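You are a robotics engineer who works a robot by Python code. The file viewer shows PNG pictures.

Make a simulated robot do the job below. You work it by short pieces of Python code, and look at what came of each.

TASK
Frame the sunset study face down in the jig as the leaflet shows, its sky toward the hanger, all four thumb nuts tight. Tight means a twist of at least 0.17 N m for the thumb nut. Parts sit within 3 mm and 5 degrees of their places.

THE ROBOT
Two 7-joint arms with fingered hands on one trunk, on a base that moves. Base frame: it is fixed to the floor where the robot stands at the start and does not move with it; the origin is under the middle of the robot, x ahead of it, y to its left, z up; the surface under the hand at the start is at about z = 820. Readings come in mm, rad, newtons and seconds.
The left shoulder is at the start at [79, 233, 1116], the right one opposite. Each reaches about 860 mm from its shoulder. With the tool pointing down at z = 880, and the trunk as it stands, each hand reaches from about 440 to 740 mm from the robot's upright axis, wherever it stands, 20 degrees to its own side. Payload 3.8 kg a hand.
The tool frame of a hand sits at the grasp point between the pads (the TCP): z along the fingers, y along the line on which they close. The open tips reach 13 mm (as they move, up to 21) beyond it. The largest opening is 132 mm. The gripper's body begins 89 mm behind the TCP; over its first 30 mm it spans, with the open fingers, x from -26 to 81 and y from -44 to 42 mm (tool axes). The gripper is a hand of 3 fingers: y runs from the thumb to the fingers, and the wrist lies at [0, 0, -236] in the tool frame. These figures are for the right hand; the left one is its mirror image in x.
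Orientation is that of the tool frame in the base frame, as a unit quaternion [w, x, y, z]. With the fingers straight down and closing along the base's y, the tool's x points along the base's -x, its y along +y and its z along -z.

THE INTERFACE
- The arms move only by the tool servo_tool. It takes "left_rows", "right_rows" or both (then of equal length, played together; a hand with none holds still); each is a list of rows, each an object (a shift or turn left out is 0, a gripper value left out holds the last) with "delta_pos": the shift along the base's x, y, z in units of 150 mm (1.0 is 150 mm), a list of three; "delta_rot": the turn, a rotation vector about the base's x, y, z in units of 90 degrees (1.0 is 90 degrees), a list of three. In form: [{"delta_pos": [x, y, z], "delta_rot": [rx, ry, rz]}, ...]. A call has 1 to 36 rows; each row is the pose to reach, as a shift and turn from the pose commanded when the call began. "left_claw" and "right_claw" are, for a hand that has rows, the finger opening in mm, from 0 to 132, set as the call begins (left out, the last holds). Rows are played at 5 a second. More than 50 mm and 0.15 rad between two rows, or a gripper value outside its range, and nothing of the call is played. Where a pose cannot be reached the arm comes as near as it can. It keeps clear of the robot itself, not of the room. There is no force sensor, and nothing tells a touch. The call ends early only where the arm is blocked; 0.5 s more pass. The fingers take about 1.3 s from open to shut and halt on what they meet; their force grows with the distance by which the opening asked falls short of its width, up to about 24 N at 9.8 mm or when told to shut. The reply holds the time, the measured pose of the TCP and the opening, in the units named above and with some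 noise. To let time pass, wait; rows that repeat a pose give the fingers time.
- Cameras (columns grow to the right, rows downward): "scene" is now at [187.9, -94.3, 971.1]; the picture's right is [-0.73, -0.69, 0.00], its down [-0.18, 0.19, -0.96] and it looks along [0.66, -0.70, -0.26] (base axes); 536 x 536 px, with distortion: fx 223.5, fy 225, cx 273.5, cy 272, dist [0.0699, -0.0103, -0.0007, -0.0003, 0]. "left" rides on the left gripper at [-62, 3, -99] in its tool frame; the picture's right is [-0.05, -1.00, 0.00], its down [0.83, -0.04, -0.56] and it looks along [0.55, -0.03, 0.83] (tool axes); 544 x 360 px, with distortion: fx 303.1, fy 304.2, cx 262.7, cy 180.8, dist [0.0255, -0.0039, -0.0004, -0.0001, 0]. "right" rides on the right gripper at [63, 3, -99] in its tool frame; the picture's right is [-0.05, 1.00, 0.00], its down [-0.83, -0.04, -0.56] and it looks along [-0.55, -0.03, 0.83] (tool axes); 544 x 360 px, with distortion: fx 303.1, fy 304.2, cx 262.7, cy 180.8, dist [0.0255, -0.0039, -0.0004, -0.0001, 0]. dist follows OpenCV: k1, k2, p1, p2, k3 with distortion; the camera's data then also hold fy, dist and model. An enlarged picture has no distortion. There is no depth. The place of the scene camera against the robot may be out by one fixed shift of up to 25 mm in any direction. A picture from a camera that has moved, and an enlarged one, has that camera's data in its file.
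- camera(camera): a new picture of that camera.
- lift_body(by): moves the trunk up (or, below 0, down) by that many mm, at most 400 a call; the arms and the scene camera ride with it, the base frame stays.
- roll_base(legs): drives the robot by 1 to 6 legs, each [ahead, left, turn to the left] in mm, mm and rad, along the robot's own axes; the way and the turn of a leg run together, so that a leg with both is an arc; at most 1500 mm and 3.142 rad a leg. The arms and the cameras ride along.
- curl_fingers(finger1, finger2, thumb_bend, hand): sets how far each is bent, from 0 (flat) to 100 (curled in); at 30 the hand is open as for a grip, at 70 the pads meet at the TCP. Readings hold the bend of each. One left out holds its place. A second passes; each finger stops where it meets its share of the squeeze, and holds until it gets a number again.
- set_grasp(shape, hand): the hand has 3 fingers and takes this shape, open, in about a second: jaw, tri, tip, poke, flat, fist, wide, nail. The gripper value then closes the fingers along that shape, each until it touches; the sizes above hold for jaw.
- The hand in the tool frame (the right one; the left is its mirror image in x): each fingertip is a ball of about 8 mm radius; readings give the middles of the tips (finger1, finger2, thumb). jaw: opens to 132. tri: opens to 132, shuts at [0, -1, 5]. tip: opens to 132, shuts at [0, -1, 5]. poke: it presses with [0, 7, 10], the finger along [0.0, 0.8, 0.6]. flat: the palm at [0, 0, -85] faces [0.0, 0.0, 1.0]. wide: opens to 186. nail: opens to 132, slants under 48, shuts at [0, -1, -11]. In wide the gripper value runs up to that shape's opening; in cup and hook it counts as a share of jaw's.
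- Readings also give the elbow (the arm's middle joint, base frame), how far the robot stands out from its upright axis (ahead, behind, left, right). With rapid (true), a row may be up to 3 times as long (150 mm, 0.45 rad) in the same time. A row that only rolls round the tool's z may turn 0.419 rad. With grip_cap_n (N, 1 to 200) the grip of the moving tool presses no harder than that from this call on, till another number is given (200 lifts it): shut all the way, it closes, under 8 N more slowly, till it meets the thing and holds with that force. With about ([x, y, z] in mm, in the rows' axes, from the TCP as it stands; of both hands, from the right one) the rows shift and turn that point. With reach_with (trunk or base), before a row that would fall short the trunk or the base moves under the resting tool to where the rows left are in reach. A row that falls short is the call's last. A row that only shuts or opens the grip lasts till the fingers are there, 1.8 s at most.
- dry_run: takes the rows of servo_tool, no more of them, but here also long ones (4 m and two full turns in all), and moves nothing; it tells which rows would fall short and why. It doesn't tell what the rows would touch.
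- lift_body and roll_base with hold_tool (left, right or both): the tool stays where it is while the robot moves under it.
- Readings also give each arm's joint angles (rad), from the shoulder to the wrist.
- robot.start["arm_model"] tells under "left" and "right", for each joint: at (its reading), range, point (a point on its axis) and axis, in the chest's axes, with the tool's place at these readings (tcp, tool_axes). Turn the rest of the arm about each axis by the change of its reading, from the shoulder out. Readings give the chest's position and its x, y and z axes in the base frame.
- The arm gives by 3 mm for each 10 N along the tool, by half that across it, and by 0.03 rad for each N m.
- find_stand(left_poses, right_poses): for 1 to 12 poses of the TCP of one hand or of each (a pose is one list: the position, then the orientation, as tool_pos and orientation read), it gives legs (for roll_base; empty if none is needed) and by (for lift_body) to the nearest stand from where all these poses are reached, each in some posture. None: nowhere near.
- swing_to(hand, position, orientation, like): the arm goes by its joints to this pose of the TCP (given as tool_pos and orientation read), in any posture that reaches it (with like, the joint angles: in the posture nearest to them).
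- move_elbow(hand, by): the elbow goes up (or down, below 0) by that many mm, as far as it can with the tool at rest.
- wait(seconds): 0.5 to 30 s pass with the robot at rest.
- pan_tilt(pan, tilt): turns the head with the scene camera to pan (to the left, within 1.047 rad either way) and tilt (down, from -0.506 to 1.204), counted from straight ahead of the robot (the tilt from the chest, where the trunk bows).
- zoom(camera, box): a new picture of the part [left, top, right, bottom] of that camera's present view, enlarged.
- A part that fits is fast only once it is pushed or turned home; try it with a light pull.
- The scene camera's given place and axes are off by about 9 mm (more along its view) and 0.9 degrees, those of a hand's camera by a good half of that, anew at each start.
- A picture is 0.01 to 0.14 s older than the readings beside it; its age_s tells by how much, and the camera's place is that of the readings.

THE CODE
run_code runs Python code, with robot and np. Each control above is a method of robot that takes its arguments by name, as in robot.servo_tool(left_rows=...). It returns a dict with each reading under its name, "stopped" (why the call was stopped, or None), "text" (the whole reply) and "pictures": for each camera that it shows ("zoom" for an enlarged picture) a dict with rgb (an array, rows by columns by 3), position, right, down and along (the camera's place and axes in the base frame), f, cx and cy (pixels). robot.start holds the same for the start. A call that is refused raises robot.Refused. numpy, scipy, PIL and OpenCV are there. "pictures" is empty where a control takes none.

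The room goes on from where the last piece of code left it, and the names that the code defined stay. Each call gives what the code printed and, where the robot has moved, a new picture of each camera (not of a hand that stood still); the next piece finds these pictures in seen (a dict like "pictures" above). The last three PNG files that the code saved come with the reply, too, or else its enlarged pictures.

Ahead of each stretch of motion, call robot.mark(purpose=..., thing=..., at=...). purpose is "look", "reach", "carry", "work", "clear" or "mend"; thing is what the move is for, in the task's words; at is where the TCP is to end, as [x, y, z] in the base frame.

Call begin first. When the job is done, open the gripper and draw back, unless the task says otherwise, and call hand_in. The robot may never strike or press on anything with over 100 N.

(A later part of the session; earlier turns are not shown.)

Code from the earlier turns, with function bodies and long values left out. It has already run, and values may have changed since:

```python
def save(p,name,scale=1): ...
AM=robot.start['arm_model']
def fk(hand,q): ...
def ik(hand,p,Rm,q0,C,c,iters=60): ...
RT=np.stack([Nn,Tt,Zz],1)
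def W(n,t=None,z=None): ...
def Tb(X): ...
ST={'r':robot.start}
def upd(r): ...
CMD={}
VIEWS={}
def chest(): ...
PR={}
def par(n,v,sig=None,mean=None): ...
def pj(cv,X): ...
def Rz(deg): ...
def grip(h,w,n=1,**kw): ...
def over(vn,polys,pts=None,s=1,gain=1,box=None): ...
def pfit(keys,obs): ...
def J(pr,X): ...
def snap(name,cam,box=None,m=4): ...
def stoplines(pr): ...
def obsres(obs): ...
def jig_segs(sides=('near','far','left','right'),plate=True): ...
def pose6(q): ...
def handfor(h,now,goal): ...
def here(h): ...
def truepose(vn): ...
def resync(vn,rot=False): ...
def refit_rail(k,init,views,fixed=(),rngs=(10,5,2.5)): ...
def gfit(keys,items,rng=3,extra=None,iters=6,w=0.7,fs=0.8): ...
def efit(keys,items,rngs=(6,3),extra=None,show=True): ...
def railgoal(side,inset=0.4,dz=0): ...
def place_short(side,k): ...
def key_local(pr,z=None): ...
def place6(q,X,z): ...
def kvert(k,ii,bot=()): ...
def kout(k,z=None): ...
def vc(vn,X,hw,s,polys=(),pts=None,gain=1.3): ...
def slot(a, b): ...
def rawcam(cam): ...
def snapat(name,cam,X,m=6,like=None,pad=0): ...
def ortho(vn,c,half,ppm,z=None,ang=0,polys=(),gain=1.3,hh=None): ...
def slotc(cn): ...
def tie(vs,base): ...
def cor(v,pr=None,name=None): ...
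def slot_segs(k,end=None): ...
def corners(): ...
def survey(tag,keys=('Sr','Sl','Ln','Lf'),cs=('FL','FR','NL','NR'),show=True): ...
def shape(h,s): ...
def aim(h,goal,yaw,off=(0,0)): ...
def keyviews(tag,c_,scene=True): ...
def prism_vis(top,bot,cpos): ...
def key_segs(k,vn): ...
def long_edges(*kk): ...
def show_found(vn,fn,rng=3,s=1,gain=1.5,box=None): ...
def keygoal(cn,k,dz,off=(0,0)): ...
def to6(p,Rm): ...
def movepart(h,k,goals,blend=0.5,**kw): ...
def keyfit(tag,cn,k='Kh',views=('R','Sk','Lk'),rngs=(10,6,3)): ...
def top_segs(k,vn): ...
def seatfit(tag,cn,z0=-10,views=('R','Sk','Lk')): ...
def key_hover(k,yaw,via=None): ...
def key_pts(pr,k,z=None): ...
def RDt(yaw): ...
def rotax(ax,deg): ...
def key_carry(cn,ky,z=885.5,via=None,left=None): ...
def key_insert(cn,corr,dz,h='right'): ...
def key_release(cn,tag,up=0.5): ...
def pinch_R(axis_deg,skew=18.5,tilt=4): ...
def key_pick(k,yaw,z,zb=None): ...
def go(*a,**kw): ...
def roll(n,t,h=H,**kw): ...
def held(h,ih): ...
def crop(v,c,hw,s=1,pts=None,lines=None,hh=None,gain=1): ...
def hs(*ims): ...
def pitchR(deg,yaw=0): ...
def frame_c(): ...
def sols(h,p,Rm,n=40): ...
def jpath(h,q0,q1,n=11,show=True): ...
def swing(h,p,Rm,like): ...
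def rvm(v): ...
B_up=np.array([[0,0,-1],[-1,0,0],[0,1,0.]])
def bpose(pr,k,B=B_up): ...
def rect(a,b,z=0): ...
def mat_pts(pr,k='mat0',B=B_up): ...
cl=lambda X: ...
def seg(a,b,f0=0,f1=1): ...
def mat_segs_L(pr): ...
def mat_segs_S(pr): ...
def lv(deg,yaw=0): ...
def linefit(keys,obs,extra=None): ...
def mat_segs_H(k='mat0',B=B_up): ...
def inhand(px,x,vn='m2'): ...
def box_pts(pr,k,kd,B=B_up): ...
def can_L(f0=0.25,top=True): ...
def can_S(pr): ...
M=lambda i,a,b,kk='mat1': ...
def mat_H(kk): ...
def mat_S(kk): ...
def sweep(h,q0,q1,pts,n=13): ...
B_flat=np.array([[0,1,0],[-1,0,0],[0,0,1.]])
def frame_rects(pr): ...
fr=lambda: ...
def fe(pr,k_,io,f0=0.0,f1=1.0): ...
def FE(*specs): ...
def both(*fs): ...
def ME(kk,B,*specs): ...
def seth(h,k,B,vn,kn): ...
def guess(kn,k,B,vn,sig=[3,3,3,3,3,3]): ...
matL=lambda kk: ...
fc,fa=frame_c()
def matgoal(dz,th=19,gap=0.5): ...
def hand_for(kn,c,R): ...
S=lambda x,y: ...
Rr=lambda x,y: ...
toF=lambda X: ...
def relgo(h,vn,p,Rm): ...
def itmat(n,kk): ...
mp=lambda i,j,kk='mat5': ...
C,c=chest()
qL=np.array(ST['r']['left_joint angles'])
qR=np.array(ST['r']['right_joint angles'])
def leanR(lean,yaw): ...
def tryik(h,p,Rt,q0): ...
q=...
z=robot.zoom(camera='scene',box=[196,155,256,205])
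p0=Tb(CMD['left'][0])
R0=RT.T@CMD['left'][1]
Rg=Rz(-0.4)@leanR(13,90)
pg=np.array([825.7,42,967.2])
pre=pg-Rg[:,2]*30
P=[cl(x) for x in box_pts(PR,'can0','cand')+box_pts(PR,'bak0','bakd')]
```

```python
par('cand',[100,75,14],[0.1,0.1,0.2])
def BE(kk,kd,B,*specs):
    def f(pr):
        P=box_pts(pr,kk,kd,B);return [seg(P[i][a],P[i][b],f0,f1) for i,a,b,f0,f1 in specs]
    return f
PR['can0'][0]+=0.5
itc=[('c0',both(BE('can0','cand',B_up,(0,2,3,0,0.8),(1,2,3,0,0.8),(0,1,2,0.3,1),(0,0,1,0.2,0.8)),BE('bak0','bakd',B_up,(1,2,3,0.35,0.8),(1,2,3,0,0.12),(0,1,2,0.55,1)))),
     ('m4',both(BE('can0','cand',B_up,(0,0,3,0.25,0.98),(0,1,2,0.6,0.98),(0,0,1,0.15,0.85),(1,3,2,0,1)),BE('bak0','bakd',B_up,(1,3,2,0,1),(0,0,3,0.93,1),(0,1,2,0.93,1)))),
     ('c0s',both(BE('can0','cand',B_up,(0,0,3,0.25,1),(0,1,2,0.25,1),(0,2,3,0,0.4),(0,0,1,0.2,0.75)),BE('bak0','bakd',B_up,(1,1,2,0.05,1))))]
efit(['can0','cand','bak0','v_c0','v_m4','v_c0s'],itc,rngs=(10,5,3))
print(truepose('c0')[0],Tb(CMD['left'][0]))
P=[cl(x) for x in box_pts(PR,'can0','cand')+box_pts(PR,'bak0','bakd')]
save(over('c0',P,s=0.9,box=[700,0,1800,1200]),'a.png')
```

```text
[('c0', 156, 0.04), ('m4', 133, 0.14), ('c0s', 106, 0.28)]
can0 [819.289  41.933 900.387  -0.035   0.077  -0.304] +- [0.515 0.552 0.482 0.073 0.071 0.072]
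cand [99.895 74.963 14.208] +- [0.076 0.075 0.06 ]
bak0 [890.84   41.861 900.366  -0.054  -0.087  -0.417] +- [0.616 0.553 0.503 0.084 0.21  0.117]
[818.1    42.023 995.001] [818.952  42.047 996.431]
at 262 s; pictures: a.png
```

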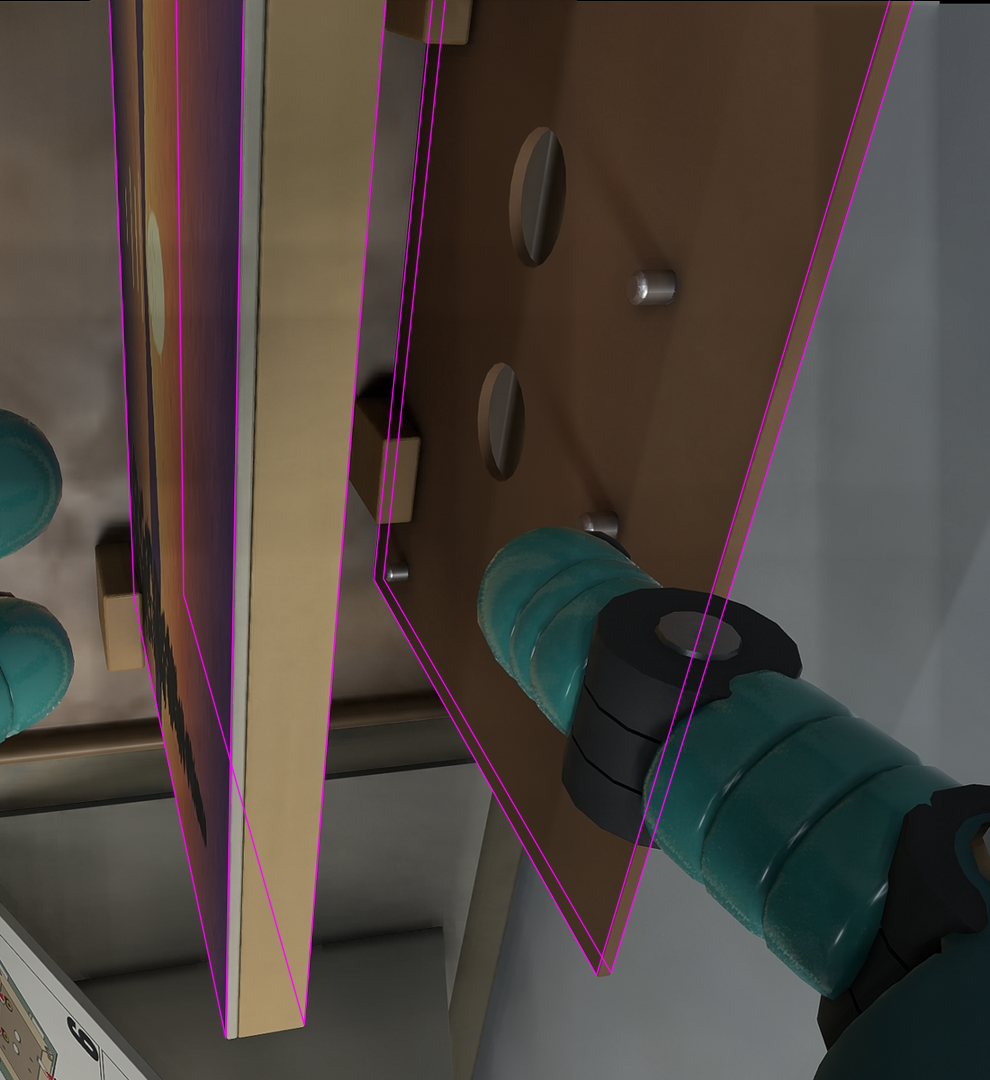

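```python
robot.mark(purpose='reach',thing='canvas',at=[float(x) for x in W(pg)])
go(left=[(pg,RT@Rg,8)])
grip('left',0,3,grip_cap_n=18)
snap('c1','left')
w=ST['r']['left_grip_width']
if 9<w<18:
    robot.mark(purpose='carry',thing='canvas',at=[float(x) for x in W(pg+[0,0,36])])
    go(left=[(pg+[0,0,8],None,4),(pg+[0,0,36],None,9)])
snap('c2','left');snap('c2s','scene')
save(VIEWS['c2']['rgb'],'a.png',0.7);save(vc('c2s',(826,42,950),260,2.2),'b.png')
```

```text
left pos [824.989  43.097 968.5  ] yaw 89.51 z-axis [ 22.4  -0.1 -97.5] err [-0.711  1.097  1.3  ] [ 0.045  0.063 -0.085] grip 46.1 wide 
   tips [[-11.5, 29.2, 5.9], [12.3, 31.2, 4.7], [-0.7, -31.8, 3.7]] q [1.936, 0.915, -1.194, 0.747, -1.644, 1.511, 0.258] elbow [ 482.   91. 1151.]
t 263.2 base [ 104.818 -266.002] head -0.003 chest z 1104.3 stopped None
left pos [824.596  43.255 968.   ] yaw 89.51 z-axis [ 22.4  -0.1 -97.5] err [-1.104  1.255  0.8  ] [ 0.045  0.063 -0.085] grip 11.4 wide 
   tips [[-12.2, 9.6, 5.7], [12.4, 9.1, 5.0], [0.6, -14.2, 2.5]] q [1.936, 0.913, -1.194, 0.745, -1.642, 1.513, 0.257] elbow [ 482.   91. 1151.]
t 265.7 base [ 104.818 -266.002] head -0.003 chest z 1104.2 stopped None
left pos [ 824.656   40.563 1003.6  ] yaw 89.51 z-axis [ 22.4  -0.1 -97.5] err [-1.044 -1.437  0.4  ] [ 0.045  0.063 -0.085] grip 11.6 wide 
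   tips [[-12.6, 10.2, 5.9], [12.0, 10.6, 4.8], [-0.1, -13.3, 2.2]] q [2.005, 0.895, -1.192, 0.675, -1.642, 1.569, 0.22] elbow [ 481.   78. 1167.]
t 267.3 base [ 104.818 -266.002] head -0.003 chest z 1104.3 stopped None
at 267 s; pictures: scene, left, a.png, b.png
```

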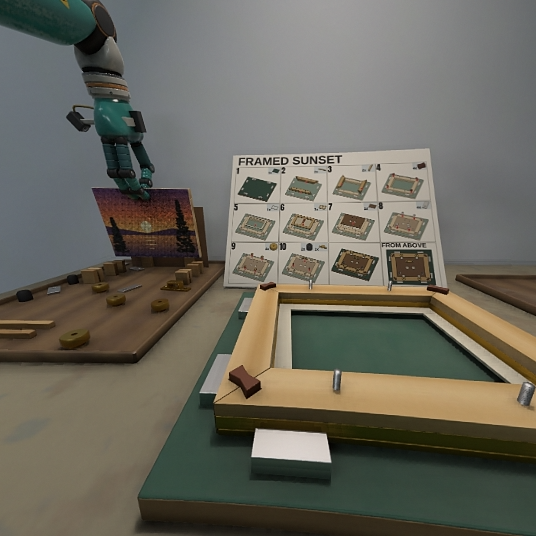

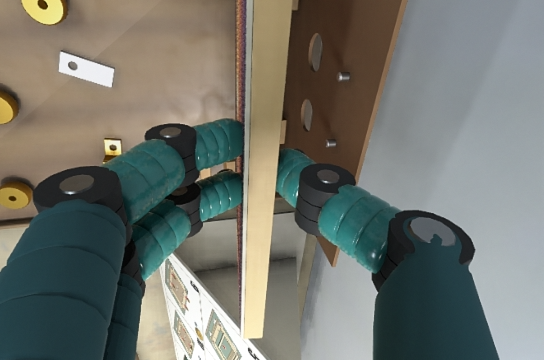

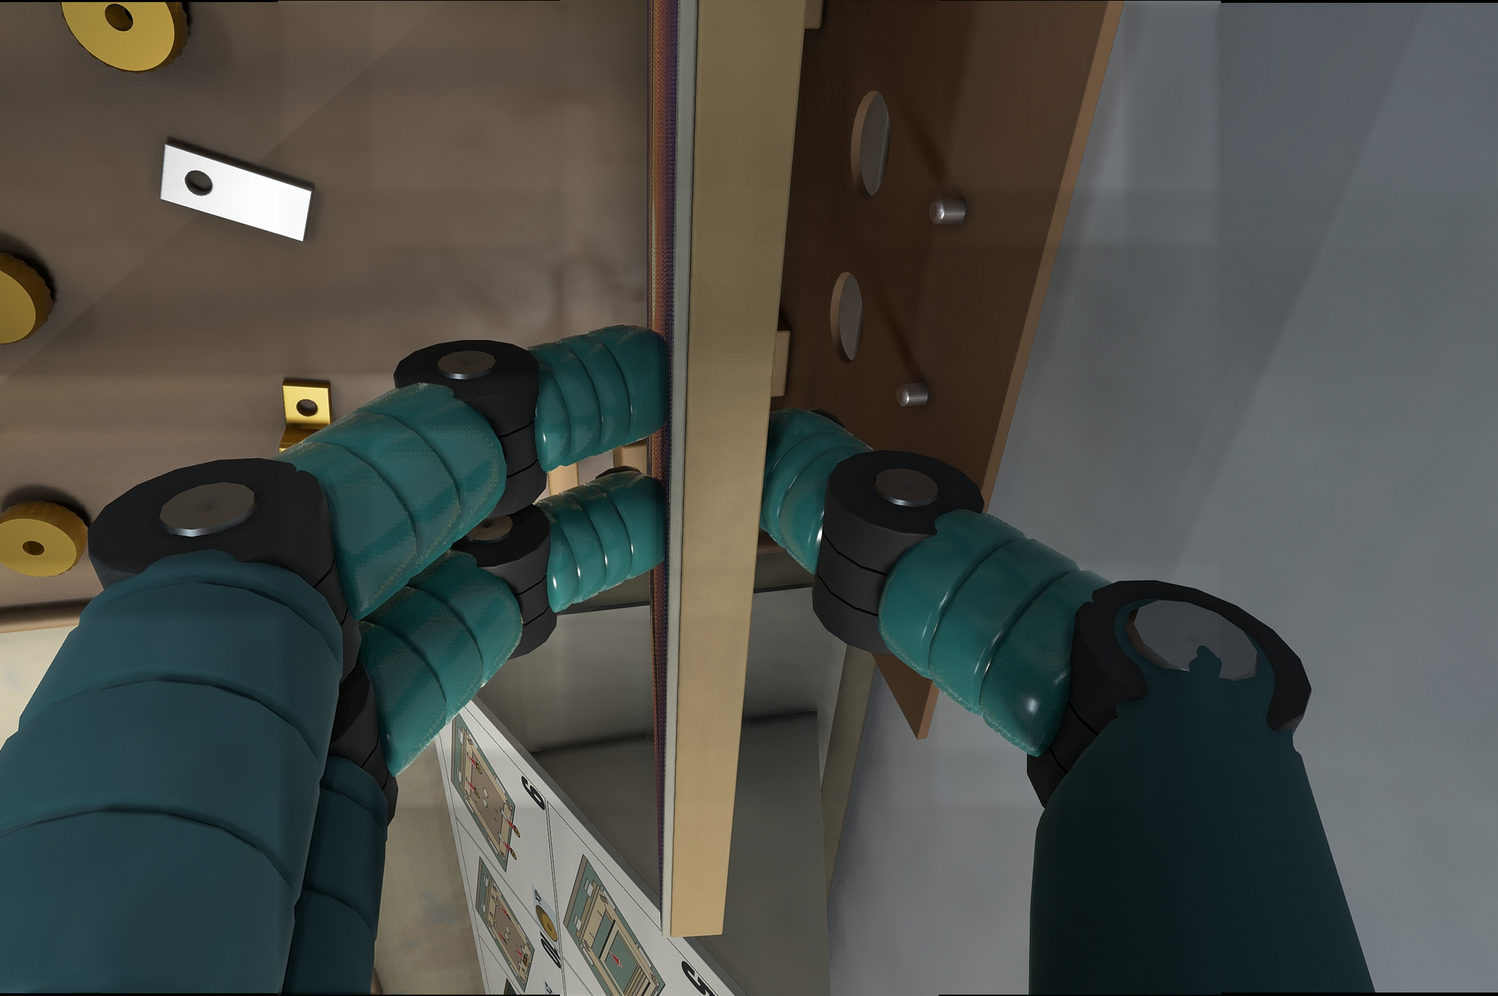

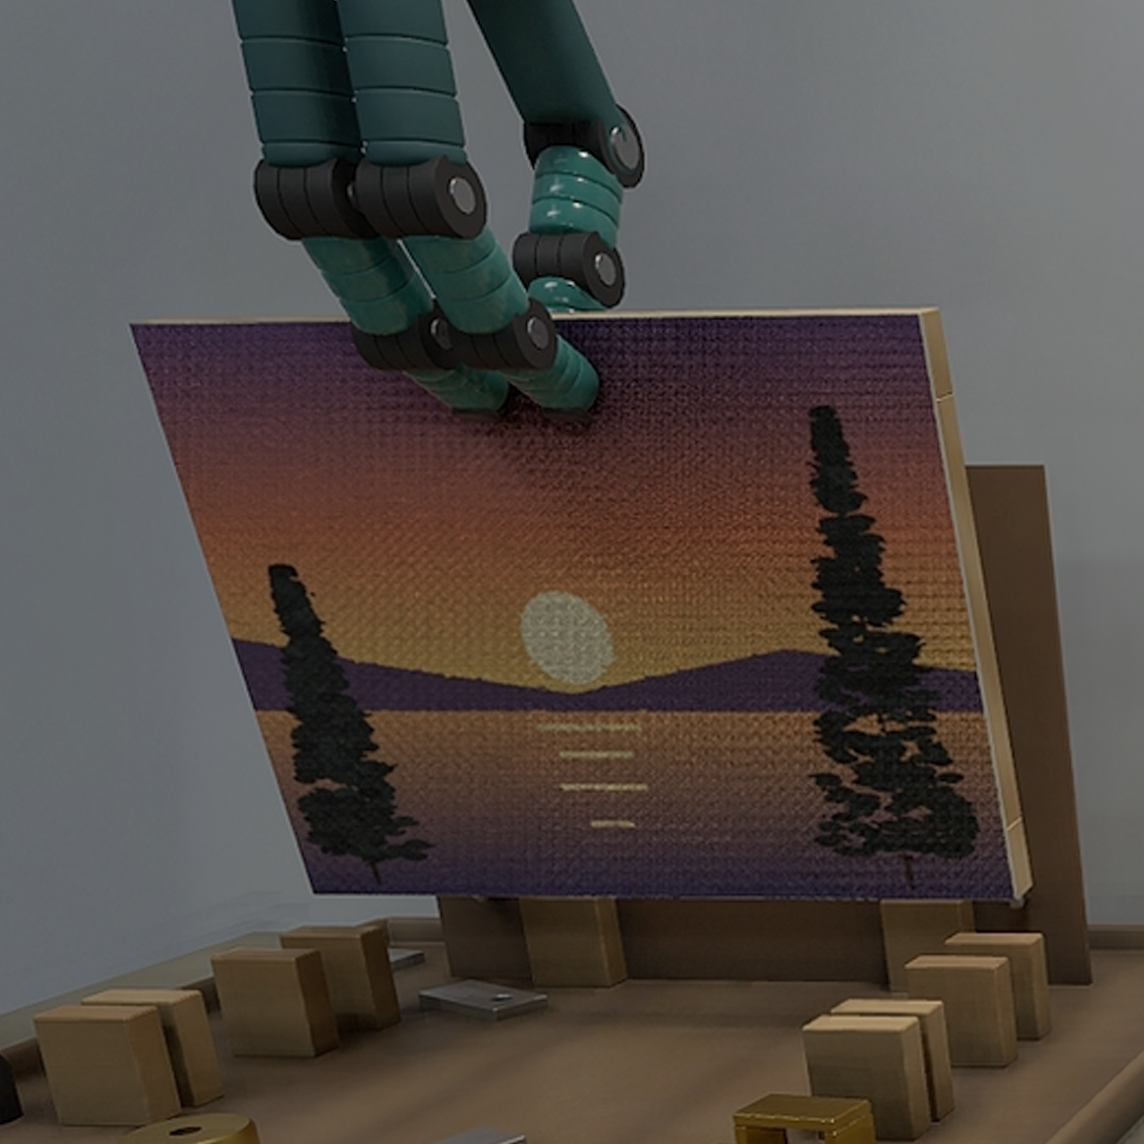

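```python
k=1/0.7
c2=pj(cor('c2s'),np.array([826,42,950.]))[0];S=lambda x,y:(c2[0]-260+x/2.2,c2[1]-260+y/2.2)
PR['v_c2s']=PR['v_c0s'].copy()
par('can1',[829,42,937,0,-10,0],[10]*6)
bp=lambda i,j,kk='can1':(lambda pr:box_pts(pr,kk,'cand')[i][j])
pfit(['can1'],[('c2s',bp(0,3),S(130,324)),('c2s',bp(0,2),S(919,312)),('c2s',bp(0,1),S(1013,902)),('c2s',bp(0,0),S(315,893)),('c2',bp(0,2),(663*k,936*k)),('c2',bp(1,2),(722*k,935*k))])
itc=[('c2',both(BE('can1','cand',B_up,(0,2,3,0,0.25),(1,2,3,0,0.25),(1,2,3,0.55,0.7),(0,0,1,0.2,0.45)),BE('bak0','bakd',B_up,(1,2,3,0.4,0.8)))),
     ('c2s',both(BE('can1','cand',B_up,(0,0,3,0.05,1),(1,1,2,0.05,1),(0,2,3,0,0.35),(0,2,3,0.75,1),(0,0,1,0.05,0.95)),BE('bak0','bakd',B_up,(1,1,2,0.05,1))))]
efit(['can1','v_c2'],itc,rngs=(6,3))
print(seth('left','can1',B_up,'c2','canL'))
P=[cl(x) for x in box_pts(PR,'can1','cand')]
save(vc('c2s',(826,42,950),260,2.2,P),'b.png')
```

```text
[('can1', array([829.459,  39.931, 937.651,  -0.115,  -7.645,  -0.633]))] res [ 0.7 -1.7  1.4 -0.4  2.1 -0.5 -0.   0.2 -9.4  2.   9.  -3.2]
[('c2', 72, 0.45), ('c2s', 123, 0.21)]
can1 [830.288  41.681 937.045  -0.178  -8.066  -0.743] +- [0.297 0.2   0.121 0.095 0.095 0.091]
(array([-1.059,  9.789, 66.472]), array([[ 1.   , -0.004, -0.003],
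       [ 0.002, -0.085,  0.996],
       [-0.004, -0.996, -0.085]]))
at 267 s; pictures: b.png
```

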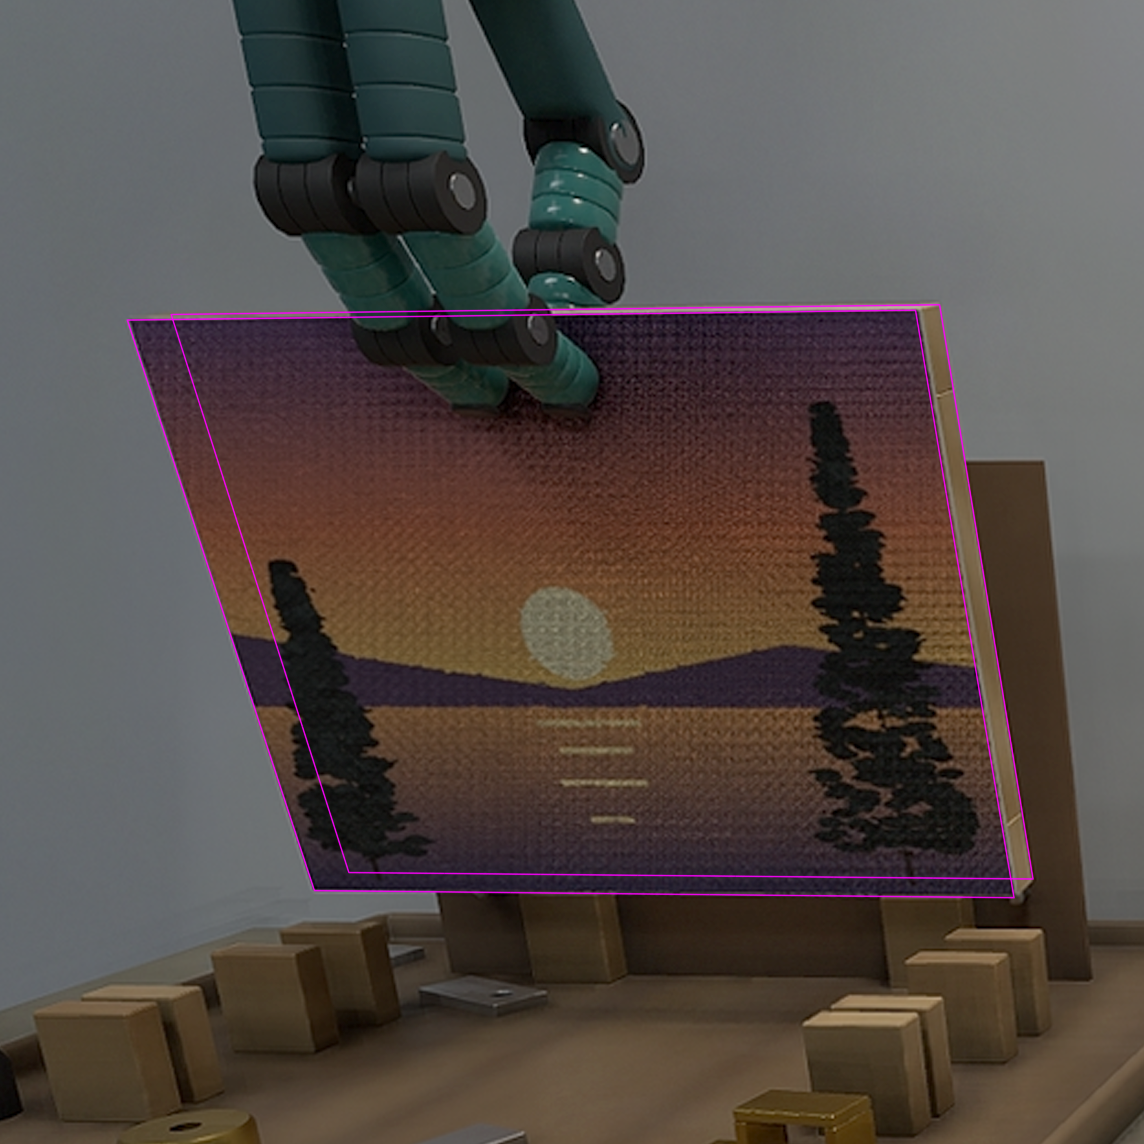

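```python
def canR(tilt):
    a=np.radians(tilt);return np.array([[-1,0,0],[0,np.sin(a),np.cos(a)],[0,np.cos(a),-np.sin(a)]]).T
Rc=canR(25);cc=np.array([540,-235,985.])
pL,RL=hand_for('canL',cc,Rc);print(pL,RL.round(2))
RR=np.stack([-Rc[:,1],Rc[:,0],Rc[:,2]],1);pR=cc-Rc[:,2]*(14+55);print(pR,RR.round(2))
p0=Tb(CMD['left'][0])
WL=[(p0+[-45,0,14],RT@Rz(-0.4)@leanR(10,90),14),((660,0,1040),RT@Rz(-25)@leanR(10,90),22),((565,-130,1050),RT@Rz(-70)@leanR(20,90),22),(pL,RT@RL,16)]
WR=[((545,-470,1010),RT@rotax([1,0,0],30)@RDt(90),20),(pR,RT@RR,20)]
go(left=WL,right=WR,dry=True)
q=qR
for s in (0,0.25,0.5,0.75,1):
    q=tryik('right',(np.array([540,-250,990])*(1-s)+np.array([552,-354,910])*s),Rz(-90*s*s)@rotax([1,0,0],65*(1-s))@RDt(90),q)
```

```text
[ 538.685 -210.395 1047.516] [[-1.   -0.    0.  ]
 [-0.    0.87 -0.5 ]
 [-0.   -0.5  -0.87]]
[ 540.    -297.535 1014.161] [[-0.   -1.    0.  ]
 [-0.42  0.    0.91]
 [-0.91  0.   -0.42]]
24 rows; every row is in reach
left fingertips at the last pose, as now bent (base frame): [[427.0, -403.0, 1038.0], [405.0, -394.0, 1038.0], [408.0, -416.0, 1052.0]]
right fingertips at the last pose, as now bent (base frame): [[353.0, -478.0, 1001.0], [358.0, -468.0, 1022.0], [407.0, -496.0, 1012.0]]
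right [ 540 -250  990] True [ 1.41  1.16 -0.92  2.08 -1.09  0.64  0.92] margin 0.43 elbow [ 406. -731. 1066.] wrist [ 540. -464. 1090.]
right [ 543. -276.  970.] True [ 1.66  1.24 -1.13  2.14 -1.31  0.74  1.28] margin 0.37 elbow [ 411. -729. 1125.] wrist [ 526. -453. 1126.]
right [ 546. -302.  950.] True [ 1.87  1.22 -1.28  2.22 -1.59  0.96  1.87] margin 0.29 elbow [ 424. -709. 1165.] wrist [ 497. -419. 1149.]
right [ 549. -328.  930.] True [ 2.    1.07 -1.38  2.16 -1.62  1.27  2.44] margin 0.36 elbow [ 452. -664. 1184.] wrist [ 498. -370. 1157.]
right [ 552 -354  910] True [ 2.01  0.98 -1.43  1.93 -1.41  1.45  2.95] margin 0.05 elbow [ 467. -639. 1179.] wrist [ 552. -354. 1146.]
at 267 s; pictures: scene
```

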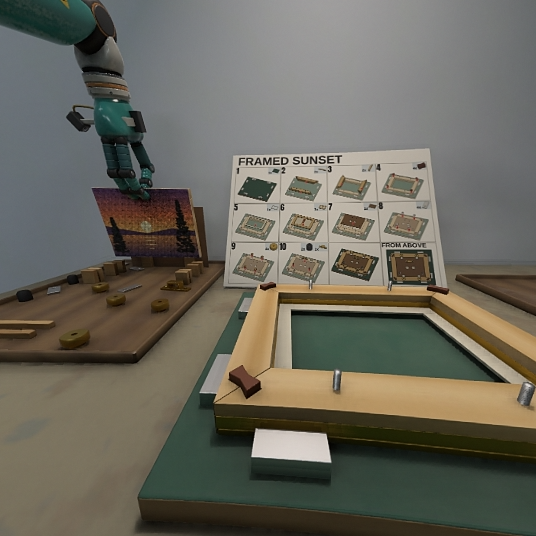

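```python
RR=np.stack([Rc[:,1],-Rc[:,0],Rc[:,2]],1);print(RR.round(2))
WR=[((548,-520,1010),RT@rotax([1,0,0],10)@RDt(160),20),((544,-420,1020),RT@rotax([1,0,0],38)@RDt(230),20),(pR,RT@RR,20)]
go(left=WL,right=WR,dry=True)
WR2=WR+[(cc-Rc[:,2]*15,RT@RR,20)]
go(left=WL,right=WR2,dry=True)
q=qR
for p_,R_,_ in WR: q=tryik('right',p_,RT.T@R_,q)
for s in (0,0.25,0.5,0.75,1):
    q=tryik('right',(np.array([540,-250,990])*(1-s)+np.array([552,-354,910])*s),Rz(-90*s*s)@rotax([1,0,0],65*(1-s))@RDt(270),q)
```

```text
[[ 0.    1.    0.  ]
 [ 0.42 -0.    0.91]
 [ 0.91 -0.   -0.42]]
27 rows; every row is in reach
left fingertips at the last pose, as now bent (base frame): [[427.0, -403.0, 1038.0], [405.0, -394.0, 1038.0], [408.0, -416.0, 1052.0]]
right fingertips at the last pose, as now bent (base frame): [[409.0, -491.0, 1023.0], [405.0, -499.0, 1000.0], [354.0, -473.0, 1012.0]]
30 rows; every row is in reach
left fingertips at the last pose, as now bent (base frame): [[427.0, -403.0, 1038.0], [405.0, -394.0, 1038.0], [408.0, -416.0, 1052.0]]
right fingertips at the last pose, as now bent (base frame): [[428.0, -446.0, 1000.0], [424.0, -454.0, 978.0], [373.0, -428.0, 989.0]]
right [ 548 -520 1010] True [ 1.7   1.5  -0.9   1.96 -1.2   1.65 -0.29] margin 0.36 elbow [ 349. -773. 1171.] wrist [ 548. -561. 1243.]
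right [ 544 -420 1020] True [ 1.45  1.46 -0.7   2.01 -1.    1.27 -1.53] margin 0.51 elbow [ 348. -779. 1134.] wrist [ 544. -566. 1206.]
right [ 540. -298. 1014.] True [ 1.21  1.18 -0.59  2.08 -1.07  0.85 -2.23] margin 0.43 elbow [ 377. -751. 1039.] wrist [ 540. -512. 1114.]
right [ 540 -250  990] True [ 1.28  1.07 -0.73  2.07 -1.23  0.77 -2.13] margin 0.44 elbow [ 403. -722. 1026.] wrist [ 540. -464. 1090.]
right [ 543. -276.  970.] True [ 1.48  1.16 -0.88  2.13 -1.4   0.89 -1.82] margin 0.38 elbow [ 412. -726. 1081.] wrist [ 526. -453. 1126.]
right [ 546. -302.  950.] True [ 1.67  1.15 -1.03  2.21 -1.64  1.12 -1.28] margin 0.3 elbow [ 429. -709. 1119.] wrist [ 497. -419. 1149.]
right [ 549. -328.  930.] True [ 1.82  1.02 -1.15  2.15 -1.68  1.44 -0.71] margin 0.36 elbow [ 459. -666. 1137.] wrist [ 498. -370. 1157.]
right [ 552 -354  910] True [ 1.84  0.94 -1.2   1.93 -1.51  1.61 -0.17] margin 0.4 elbow [ 472. -642. 1132.] wrist [ 552. -354. 1146.]
at 267 s; pictures: scene
```

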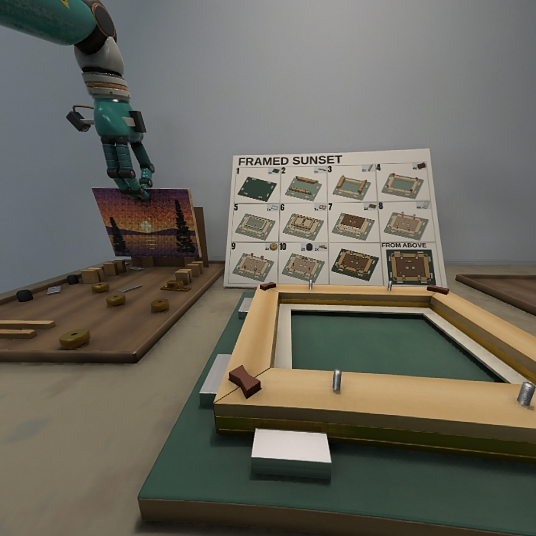

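```python
robot.mark(purpose='carry',thing='canvas',at=[float(x) for x in W(pL)])
go(left=WL,right=WR,rc=30)
snap('c3','left');snap('c3s','scene');snap('c3r','right')
PR['v_c3s']=PR['v_c0s'].copy()
guess('canL','can2',B_up,'c3',[10]*6)
def can_back(pr,kk,B=B_up):
    c,R=bpose(pr,kk,B);d=pr['cand'];s=pr['cans']
    a,b,w=100-s[0],75-s[0],s[1]/2
    out=[]
    for z in (-d[2],-d[2]+s[2]):
        for x0,x1 in ((-a,-w),(w,a)):
            out.append(np.array([[x0,-b,z],[x1,-b,z],[x1,b,z],[x0,b,z]])@R.T+c)
    return out
par('cans',[22,14,12],[2,2,0.5])
P=[cl(x) for x in box_pts(PR,'can2','cand')+can_back(PR,'can2')]
save(over('c3r',P,s=0.7),'a.png');save(vc('c3s',(540,-250,1000),480,1.2,P),'b.png')
```

```text
left pos [ 538.391 -211.28  1048.4  ] yaw 0.34 z-axis [ -0.1 -50.1 -86.5] err [-0.294 -0.885  0.884] [-0.205  0.336  0.003] grip 11.4 wide 
   tips [[-12.5, 9.7, 4.9], [12.0, 10.6, 4.9], [0.2, -13.7, 2.9]] q [1.787, 1.166, -0.857, 1.993, -1.183, 1.375, -0.269] elbow [ 438.  169. 1154.]
right pos [ 540.047 -300.585 1013.3  ] yaw -89.54 z-axis [ -0.8  90.8 -42. ] err [ 0.047 -3.049 -0.861] [0.193 0.045 0.461] grip 29.3 tip 
   tips [[12.5, 22.8, 4.9], [-11.8, 23.2, 6.8], [0.3, -23.7, 3.6]] q [1.164, 1.159, -0.543, 2.075, -1.084, 0.892, -2.231] elbow [ 375. -750. 1033.]
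t 273.2 base [ 104.726 -266.042] head -0.003 chest z 1108.2 stopped None
at 273 s; pictures: scene, right, left, a.png, b.png
```

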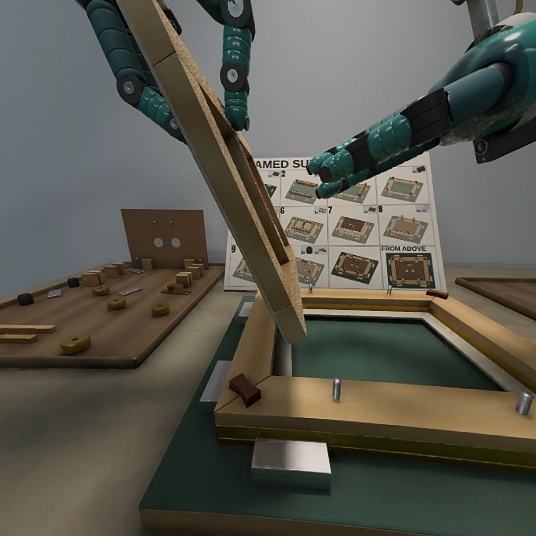

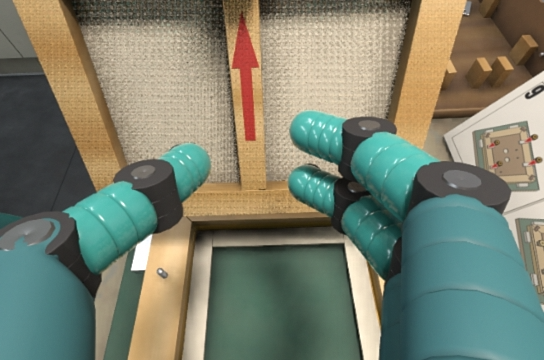

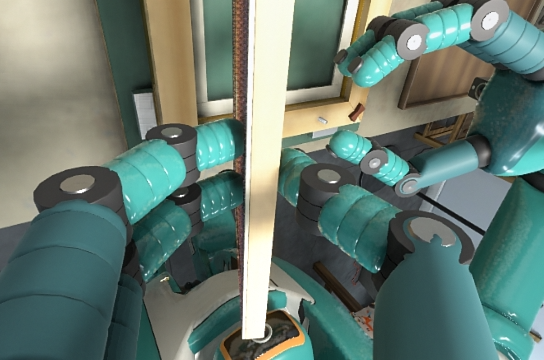

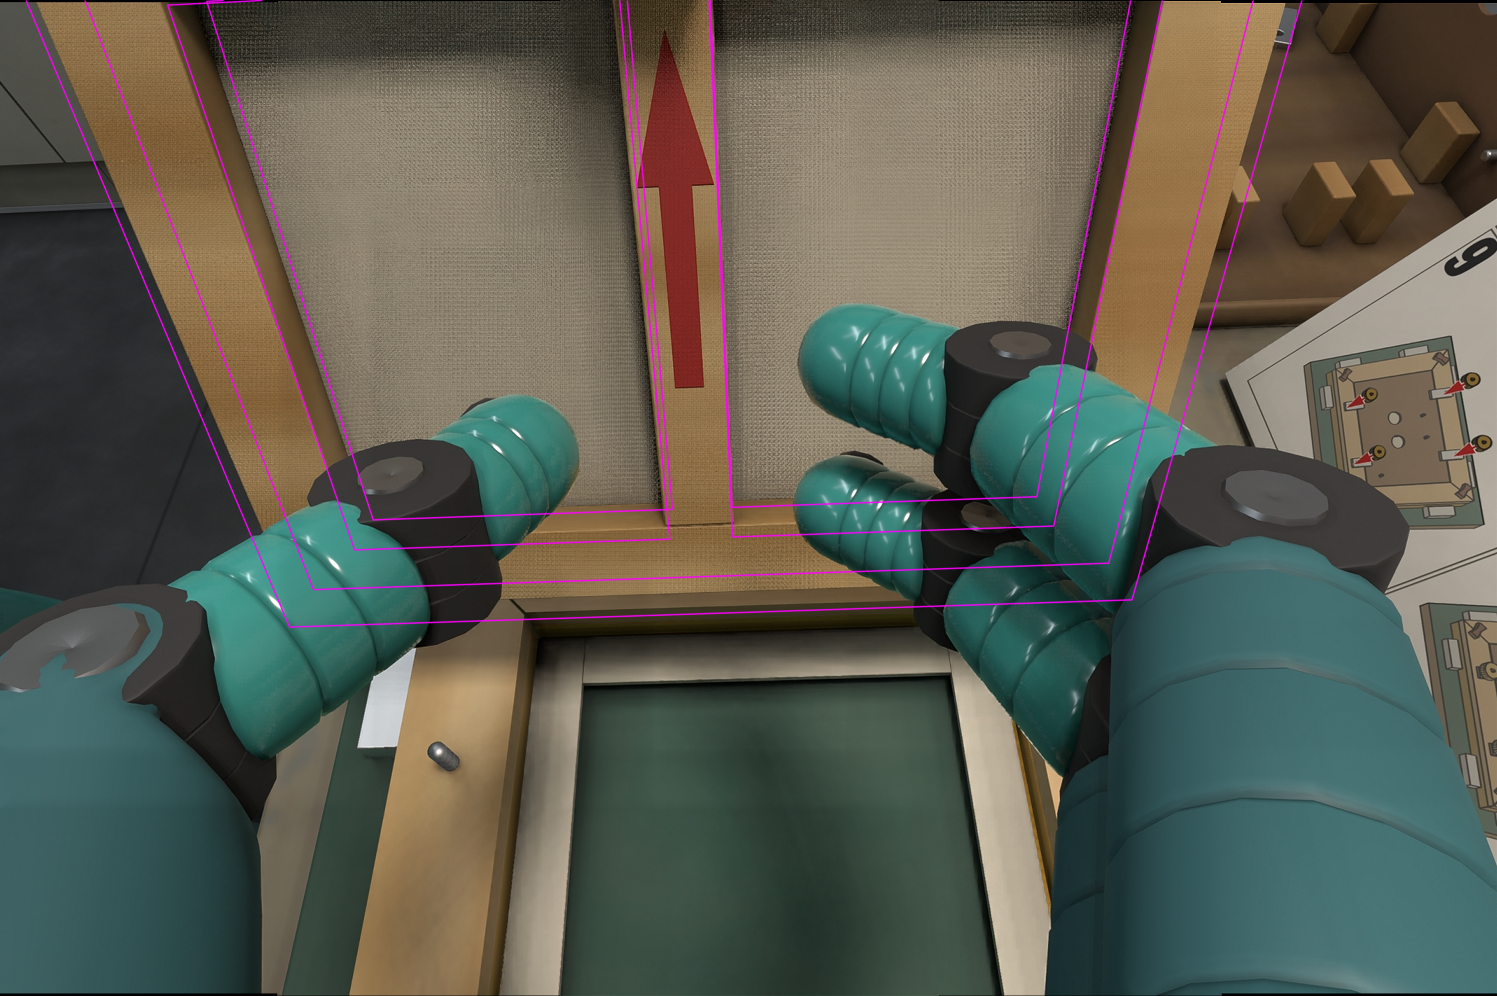

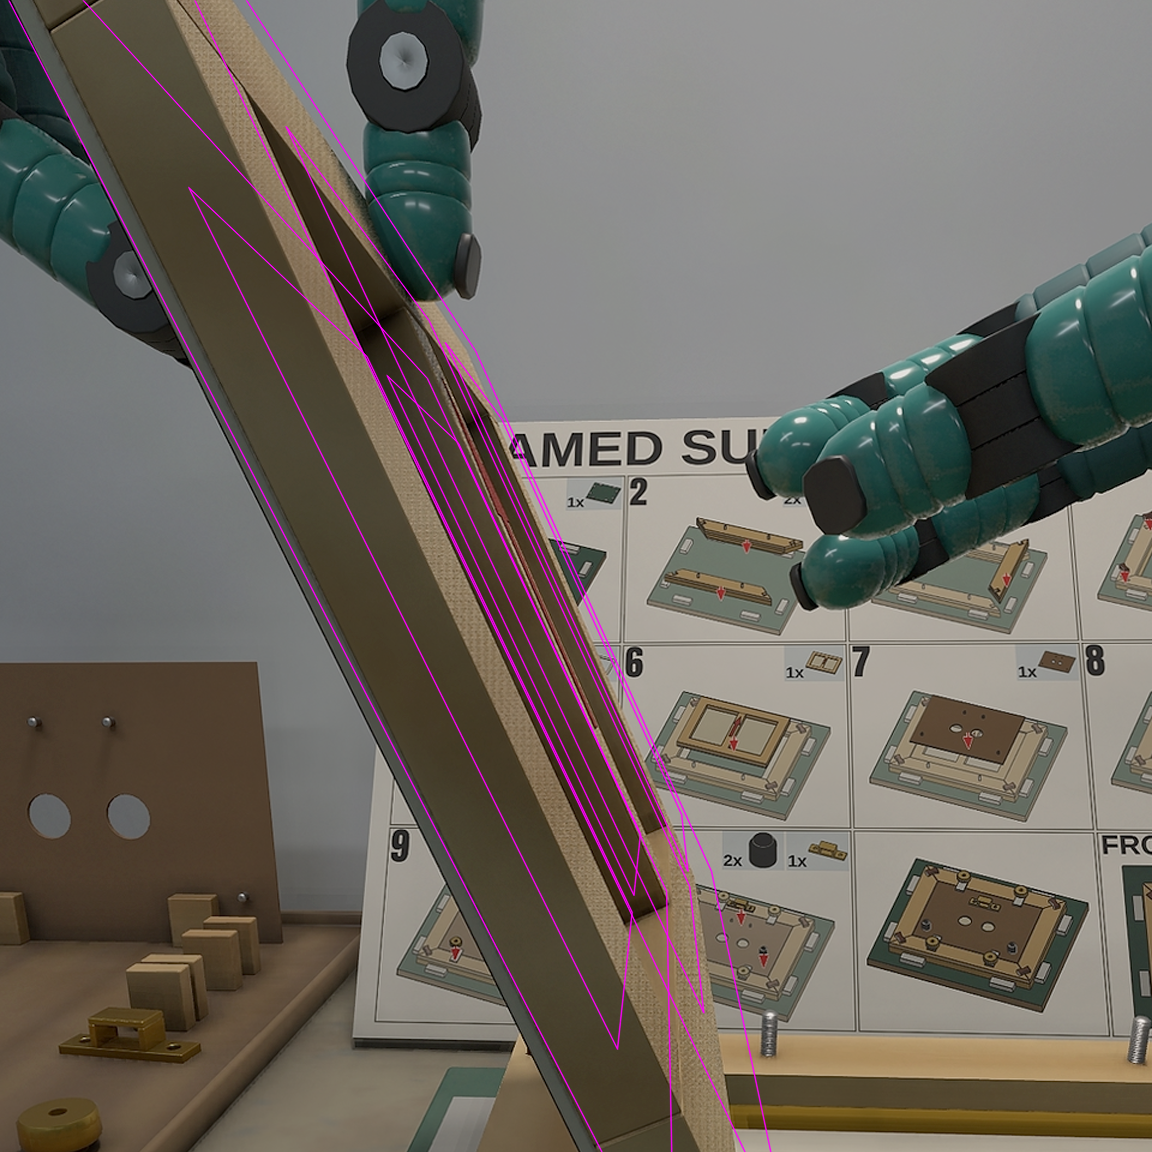

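```python
k=1/0.7
c3=pj(cor('c3s'),np.array([540,-250,1000.]))[0];S=lambda x,y:(c3[0]-480+x/1.2,c3[1]-480+y/1.2)
par('cans',[22,14,12],[3,3,0.5])
bl=lambda i,a,b,kk='can2':(lambda pr:(box_pts(pr,kk,'cand')[i][a],box_pts(pr,kk,'cand')[i][b]))
sl=lambda i,a,b,kk='can2':(lambda pr:(can_back(pr,kk)[i][a],can_back(pr,kk)[i][b]))
# canvas x -> -N : corner 0,3 (x=-100) are far, 1,2 near
linefit(['can2','cans'],[('c3r',bl(1,1,2),np.array([(37,5),(258,520)])*k),('c3r',bl(1,0,3),np.array([(1285,5),(1170,425)])*k),('c3r',bl(1,0,1),np.array([(520,599),(900,593)])*k),
  ('c3r',sl(1,1,2),np.array([(163,5),(318,445)])*k),('c3r',sl(0,0,3),np.array([(1164,5),(1095,340)])*k),('c3r',sl(1,0,3),np.array([(620,5),(666,520)])*k),('c3r',sl(0,1,2),np.array([(711,5),(731,520)])*k),
  ('c3r',sl(1,0,1),np.array([(560,530),(660,527)])*k),
  ('c3s',bl(0,1,2),[S(10,5),S(592,1145)]),('c3s',bl(1,1,2),[S(150,5),S(690,1145)]),('c3s',bl(1,0,3),[S(500,420),S(690,868)])])
def SE(kk,B,*specs):
    def f(pr):
        P=can_back(pr,kk,B);return [seg(P[i][a],P[i][b],f0,f1) for i,a,b,f0,f1 in specs]
    return f
itc=[('c3r',both(BE('can2','cand',B_up,(1,1,2,0.25,0.8),(1,0,3,0.35,0.8),(1,0,1,0.3,0.7)),SE('can2',B_up,(1,1,2,0.25,0.95),(0,0,3,0.4,0.95),(1,0,3,0.02,0.5),(0,1,2,0.02,0.5),(3,1,2,0.25,0.8),(2,0,3,0.4,0.8)),FE(('Ln','i',0.5,0.95),('Ln','o',0.5,0.7)))),
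     ('c3s',both(BE('can2','cand',B_up,(0,1,2,0.05,0.85),(1,1,2,0.05,0.85),(1,0,3,0.05,0.8),(0,0,1,0.8,1)),SE('can2',B_up,(1,1,2,0.05,0.9)),FE(('Ln','i'),('Ln','o',0.3,1),('Lf','i',0.05,0.8),('Sl','o',0,0.5)))),
     ('c3',BE('can2','cand',B_up,(0,2,3,0,0.25),(1,2,3,0,0.25),(1,2,3,0.55,0.7)))]
efit(['can2','cans','v_c3','v_c3r','v_c3s'],itc,rngs=(7,3))
print(seth('right','can2',B_up,'c3r','canR'),truepose('c3r')[0],PR['v_c3r'])
P=[cl(x) for x in box_pts(PR,'can2','cand')+can_back(PR,'can2')]
save(over('c3r',P,s=0.7),'a.png');save(vc('c3s',(540,-250,1000),480,1.2,P),'b.png')
```

```text
[('can2', array([ 539.31 , -232.317,  986.996,  -19.573,  -18.909,  -88.165])), ('cans', array([20.167, 14.544, 12.   ]))] res [  0.2   5.2  -6.   -0.2   3.5  -7.   -0.7   0.4  -0.7   2.8  -0.   -2.9  -0.3  -2.5   2.1   1.1  17.   19.  -16.2 -14.    4.1  -2.4]
[('c3r', 273, 0.32), ('c3s', 183, 0.25), ('c3', 45, 0.09)]
can2 [ 538.192 -231.553  986.171  -19.256  -18.41   -88.183] +- [0.201 0.213 0.323 0.08  0.075 0.045]
cans [19.885 15.776 10.498] +- [0.036 0.064 0.096]
(array([ 4.365, -0.646, 74.184]), array([[ 0.01 ,  1.   ,  0.015],
       [-1.   ,  0.01 ,  0.002],
       [ 0.001, -0.015,  1.   ]])) [ 539.575 -300.685 1013.402] [-0.001 -0.002 -0.001 -0.237 -0.086 -0.117]
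at 273 s; pictures: a.png, b.png
```

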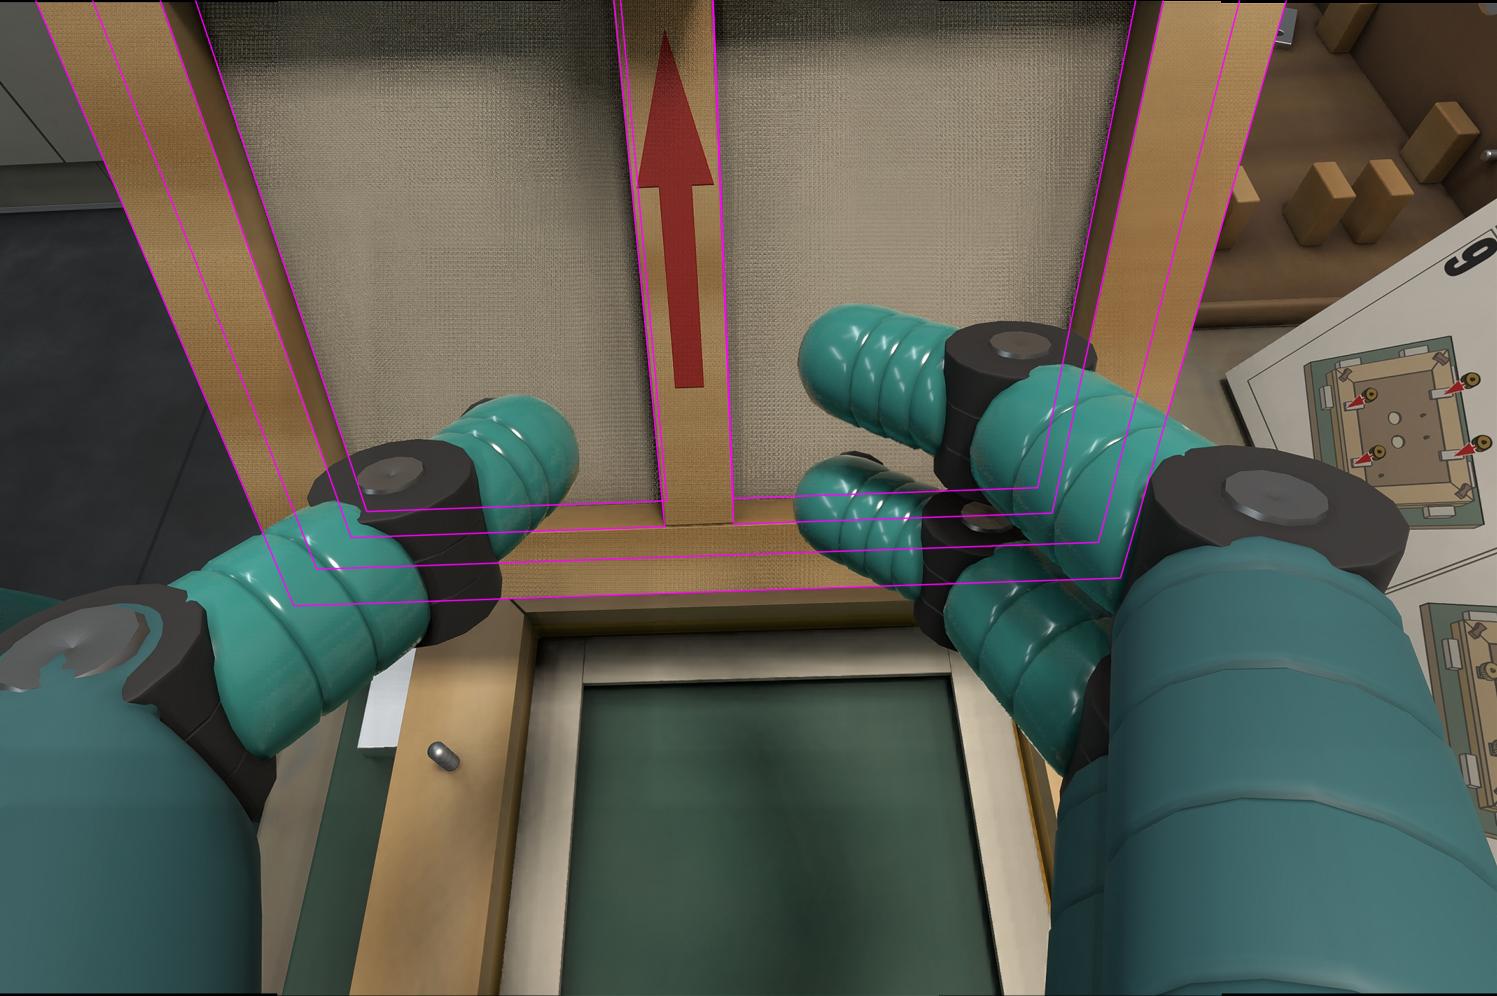

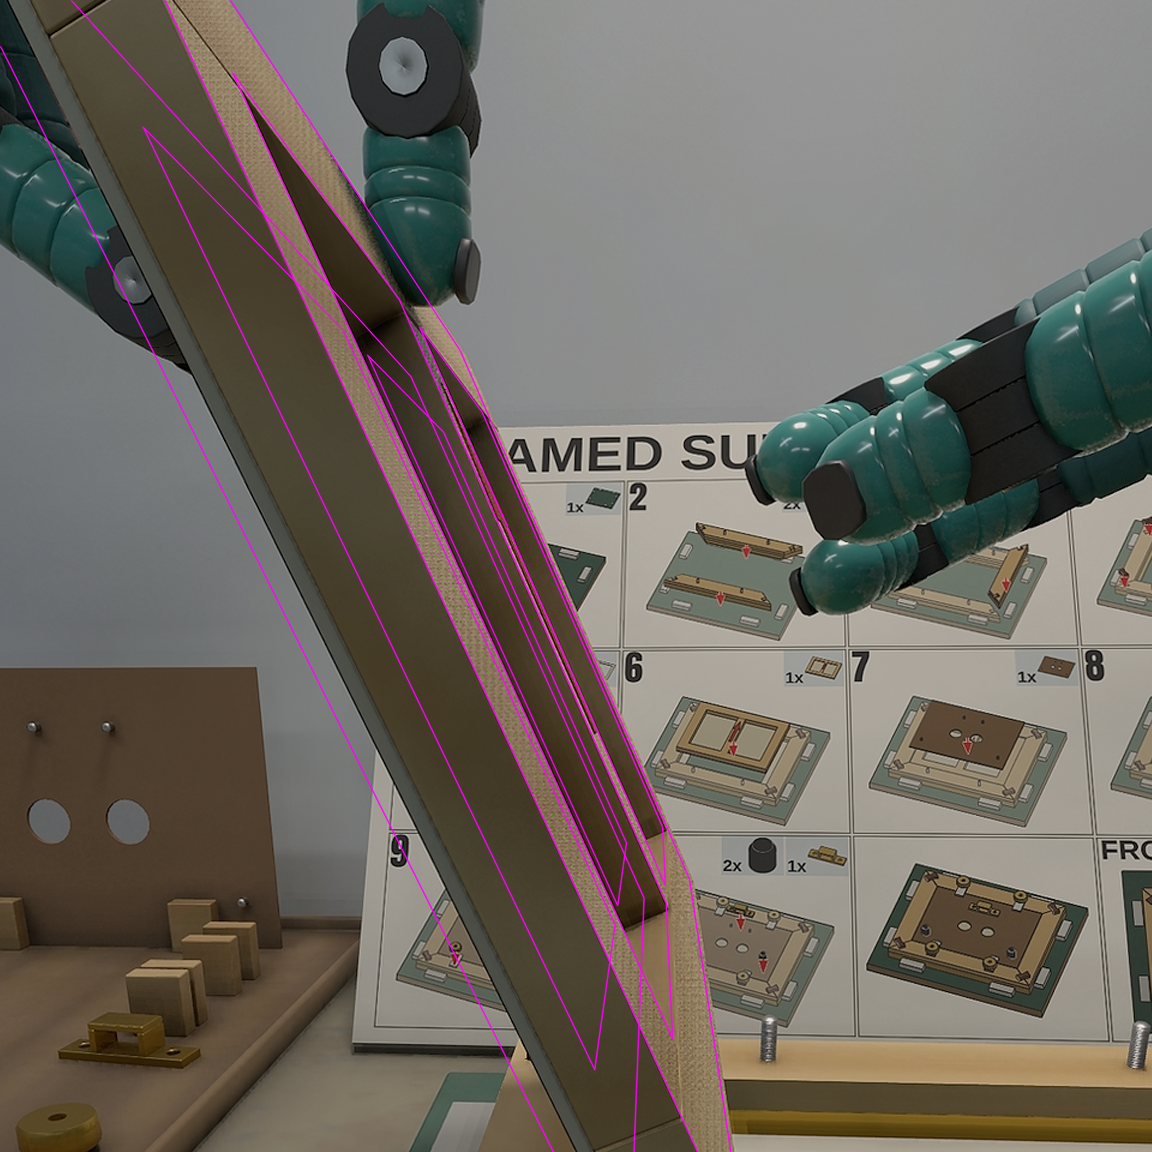

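```python
print(PR['cand'],cor('c3s')['position'],cor('c3s')['f'],cor('c3r')['position'])
print(box_pts(PR,'can2','cand'))
v=VIEWS['c3s']
save(hs(crop(v,S(100,100),110,3),crop(v,S(640,1120),110,3,hh=110)),'a.png')
save(over('c3',[cl(x) for x in box_pts(PR,'can2','cand')],s=0.7),'b.png')
save(v['rgb'],'c.png',0.6)
```

```text
[99.895 74.963 14.208] [ 334.256 -265.084  990.003] 894.0 [ 549.239 -364.485 1108.905]
[array([[ 637.497, -261.641,  916.659],
       [ 437.72 , -262.528,  918.758],
       [ 438.887, -201.465, 1055.682],
       [ 638.664, -200.579, 1053.583]]), array([[ 637.615, -274.617,  922.445],
       [ 437.838, -275.504,  924.544],
       [ 439.006, -214.441, 1061.467],
       [ 638.782, -213.554, 1059.369]])]
at 273 s; pictures: a.png, b.png, c.png
```

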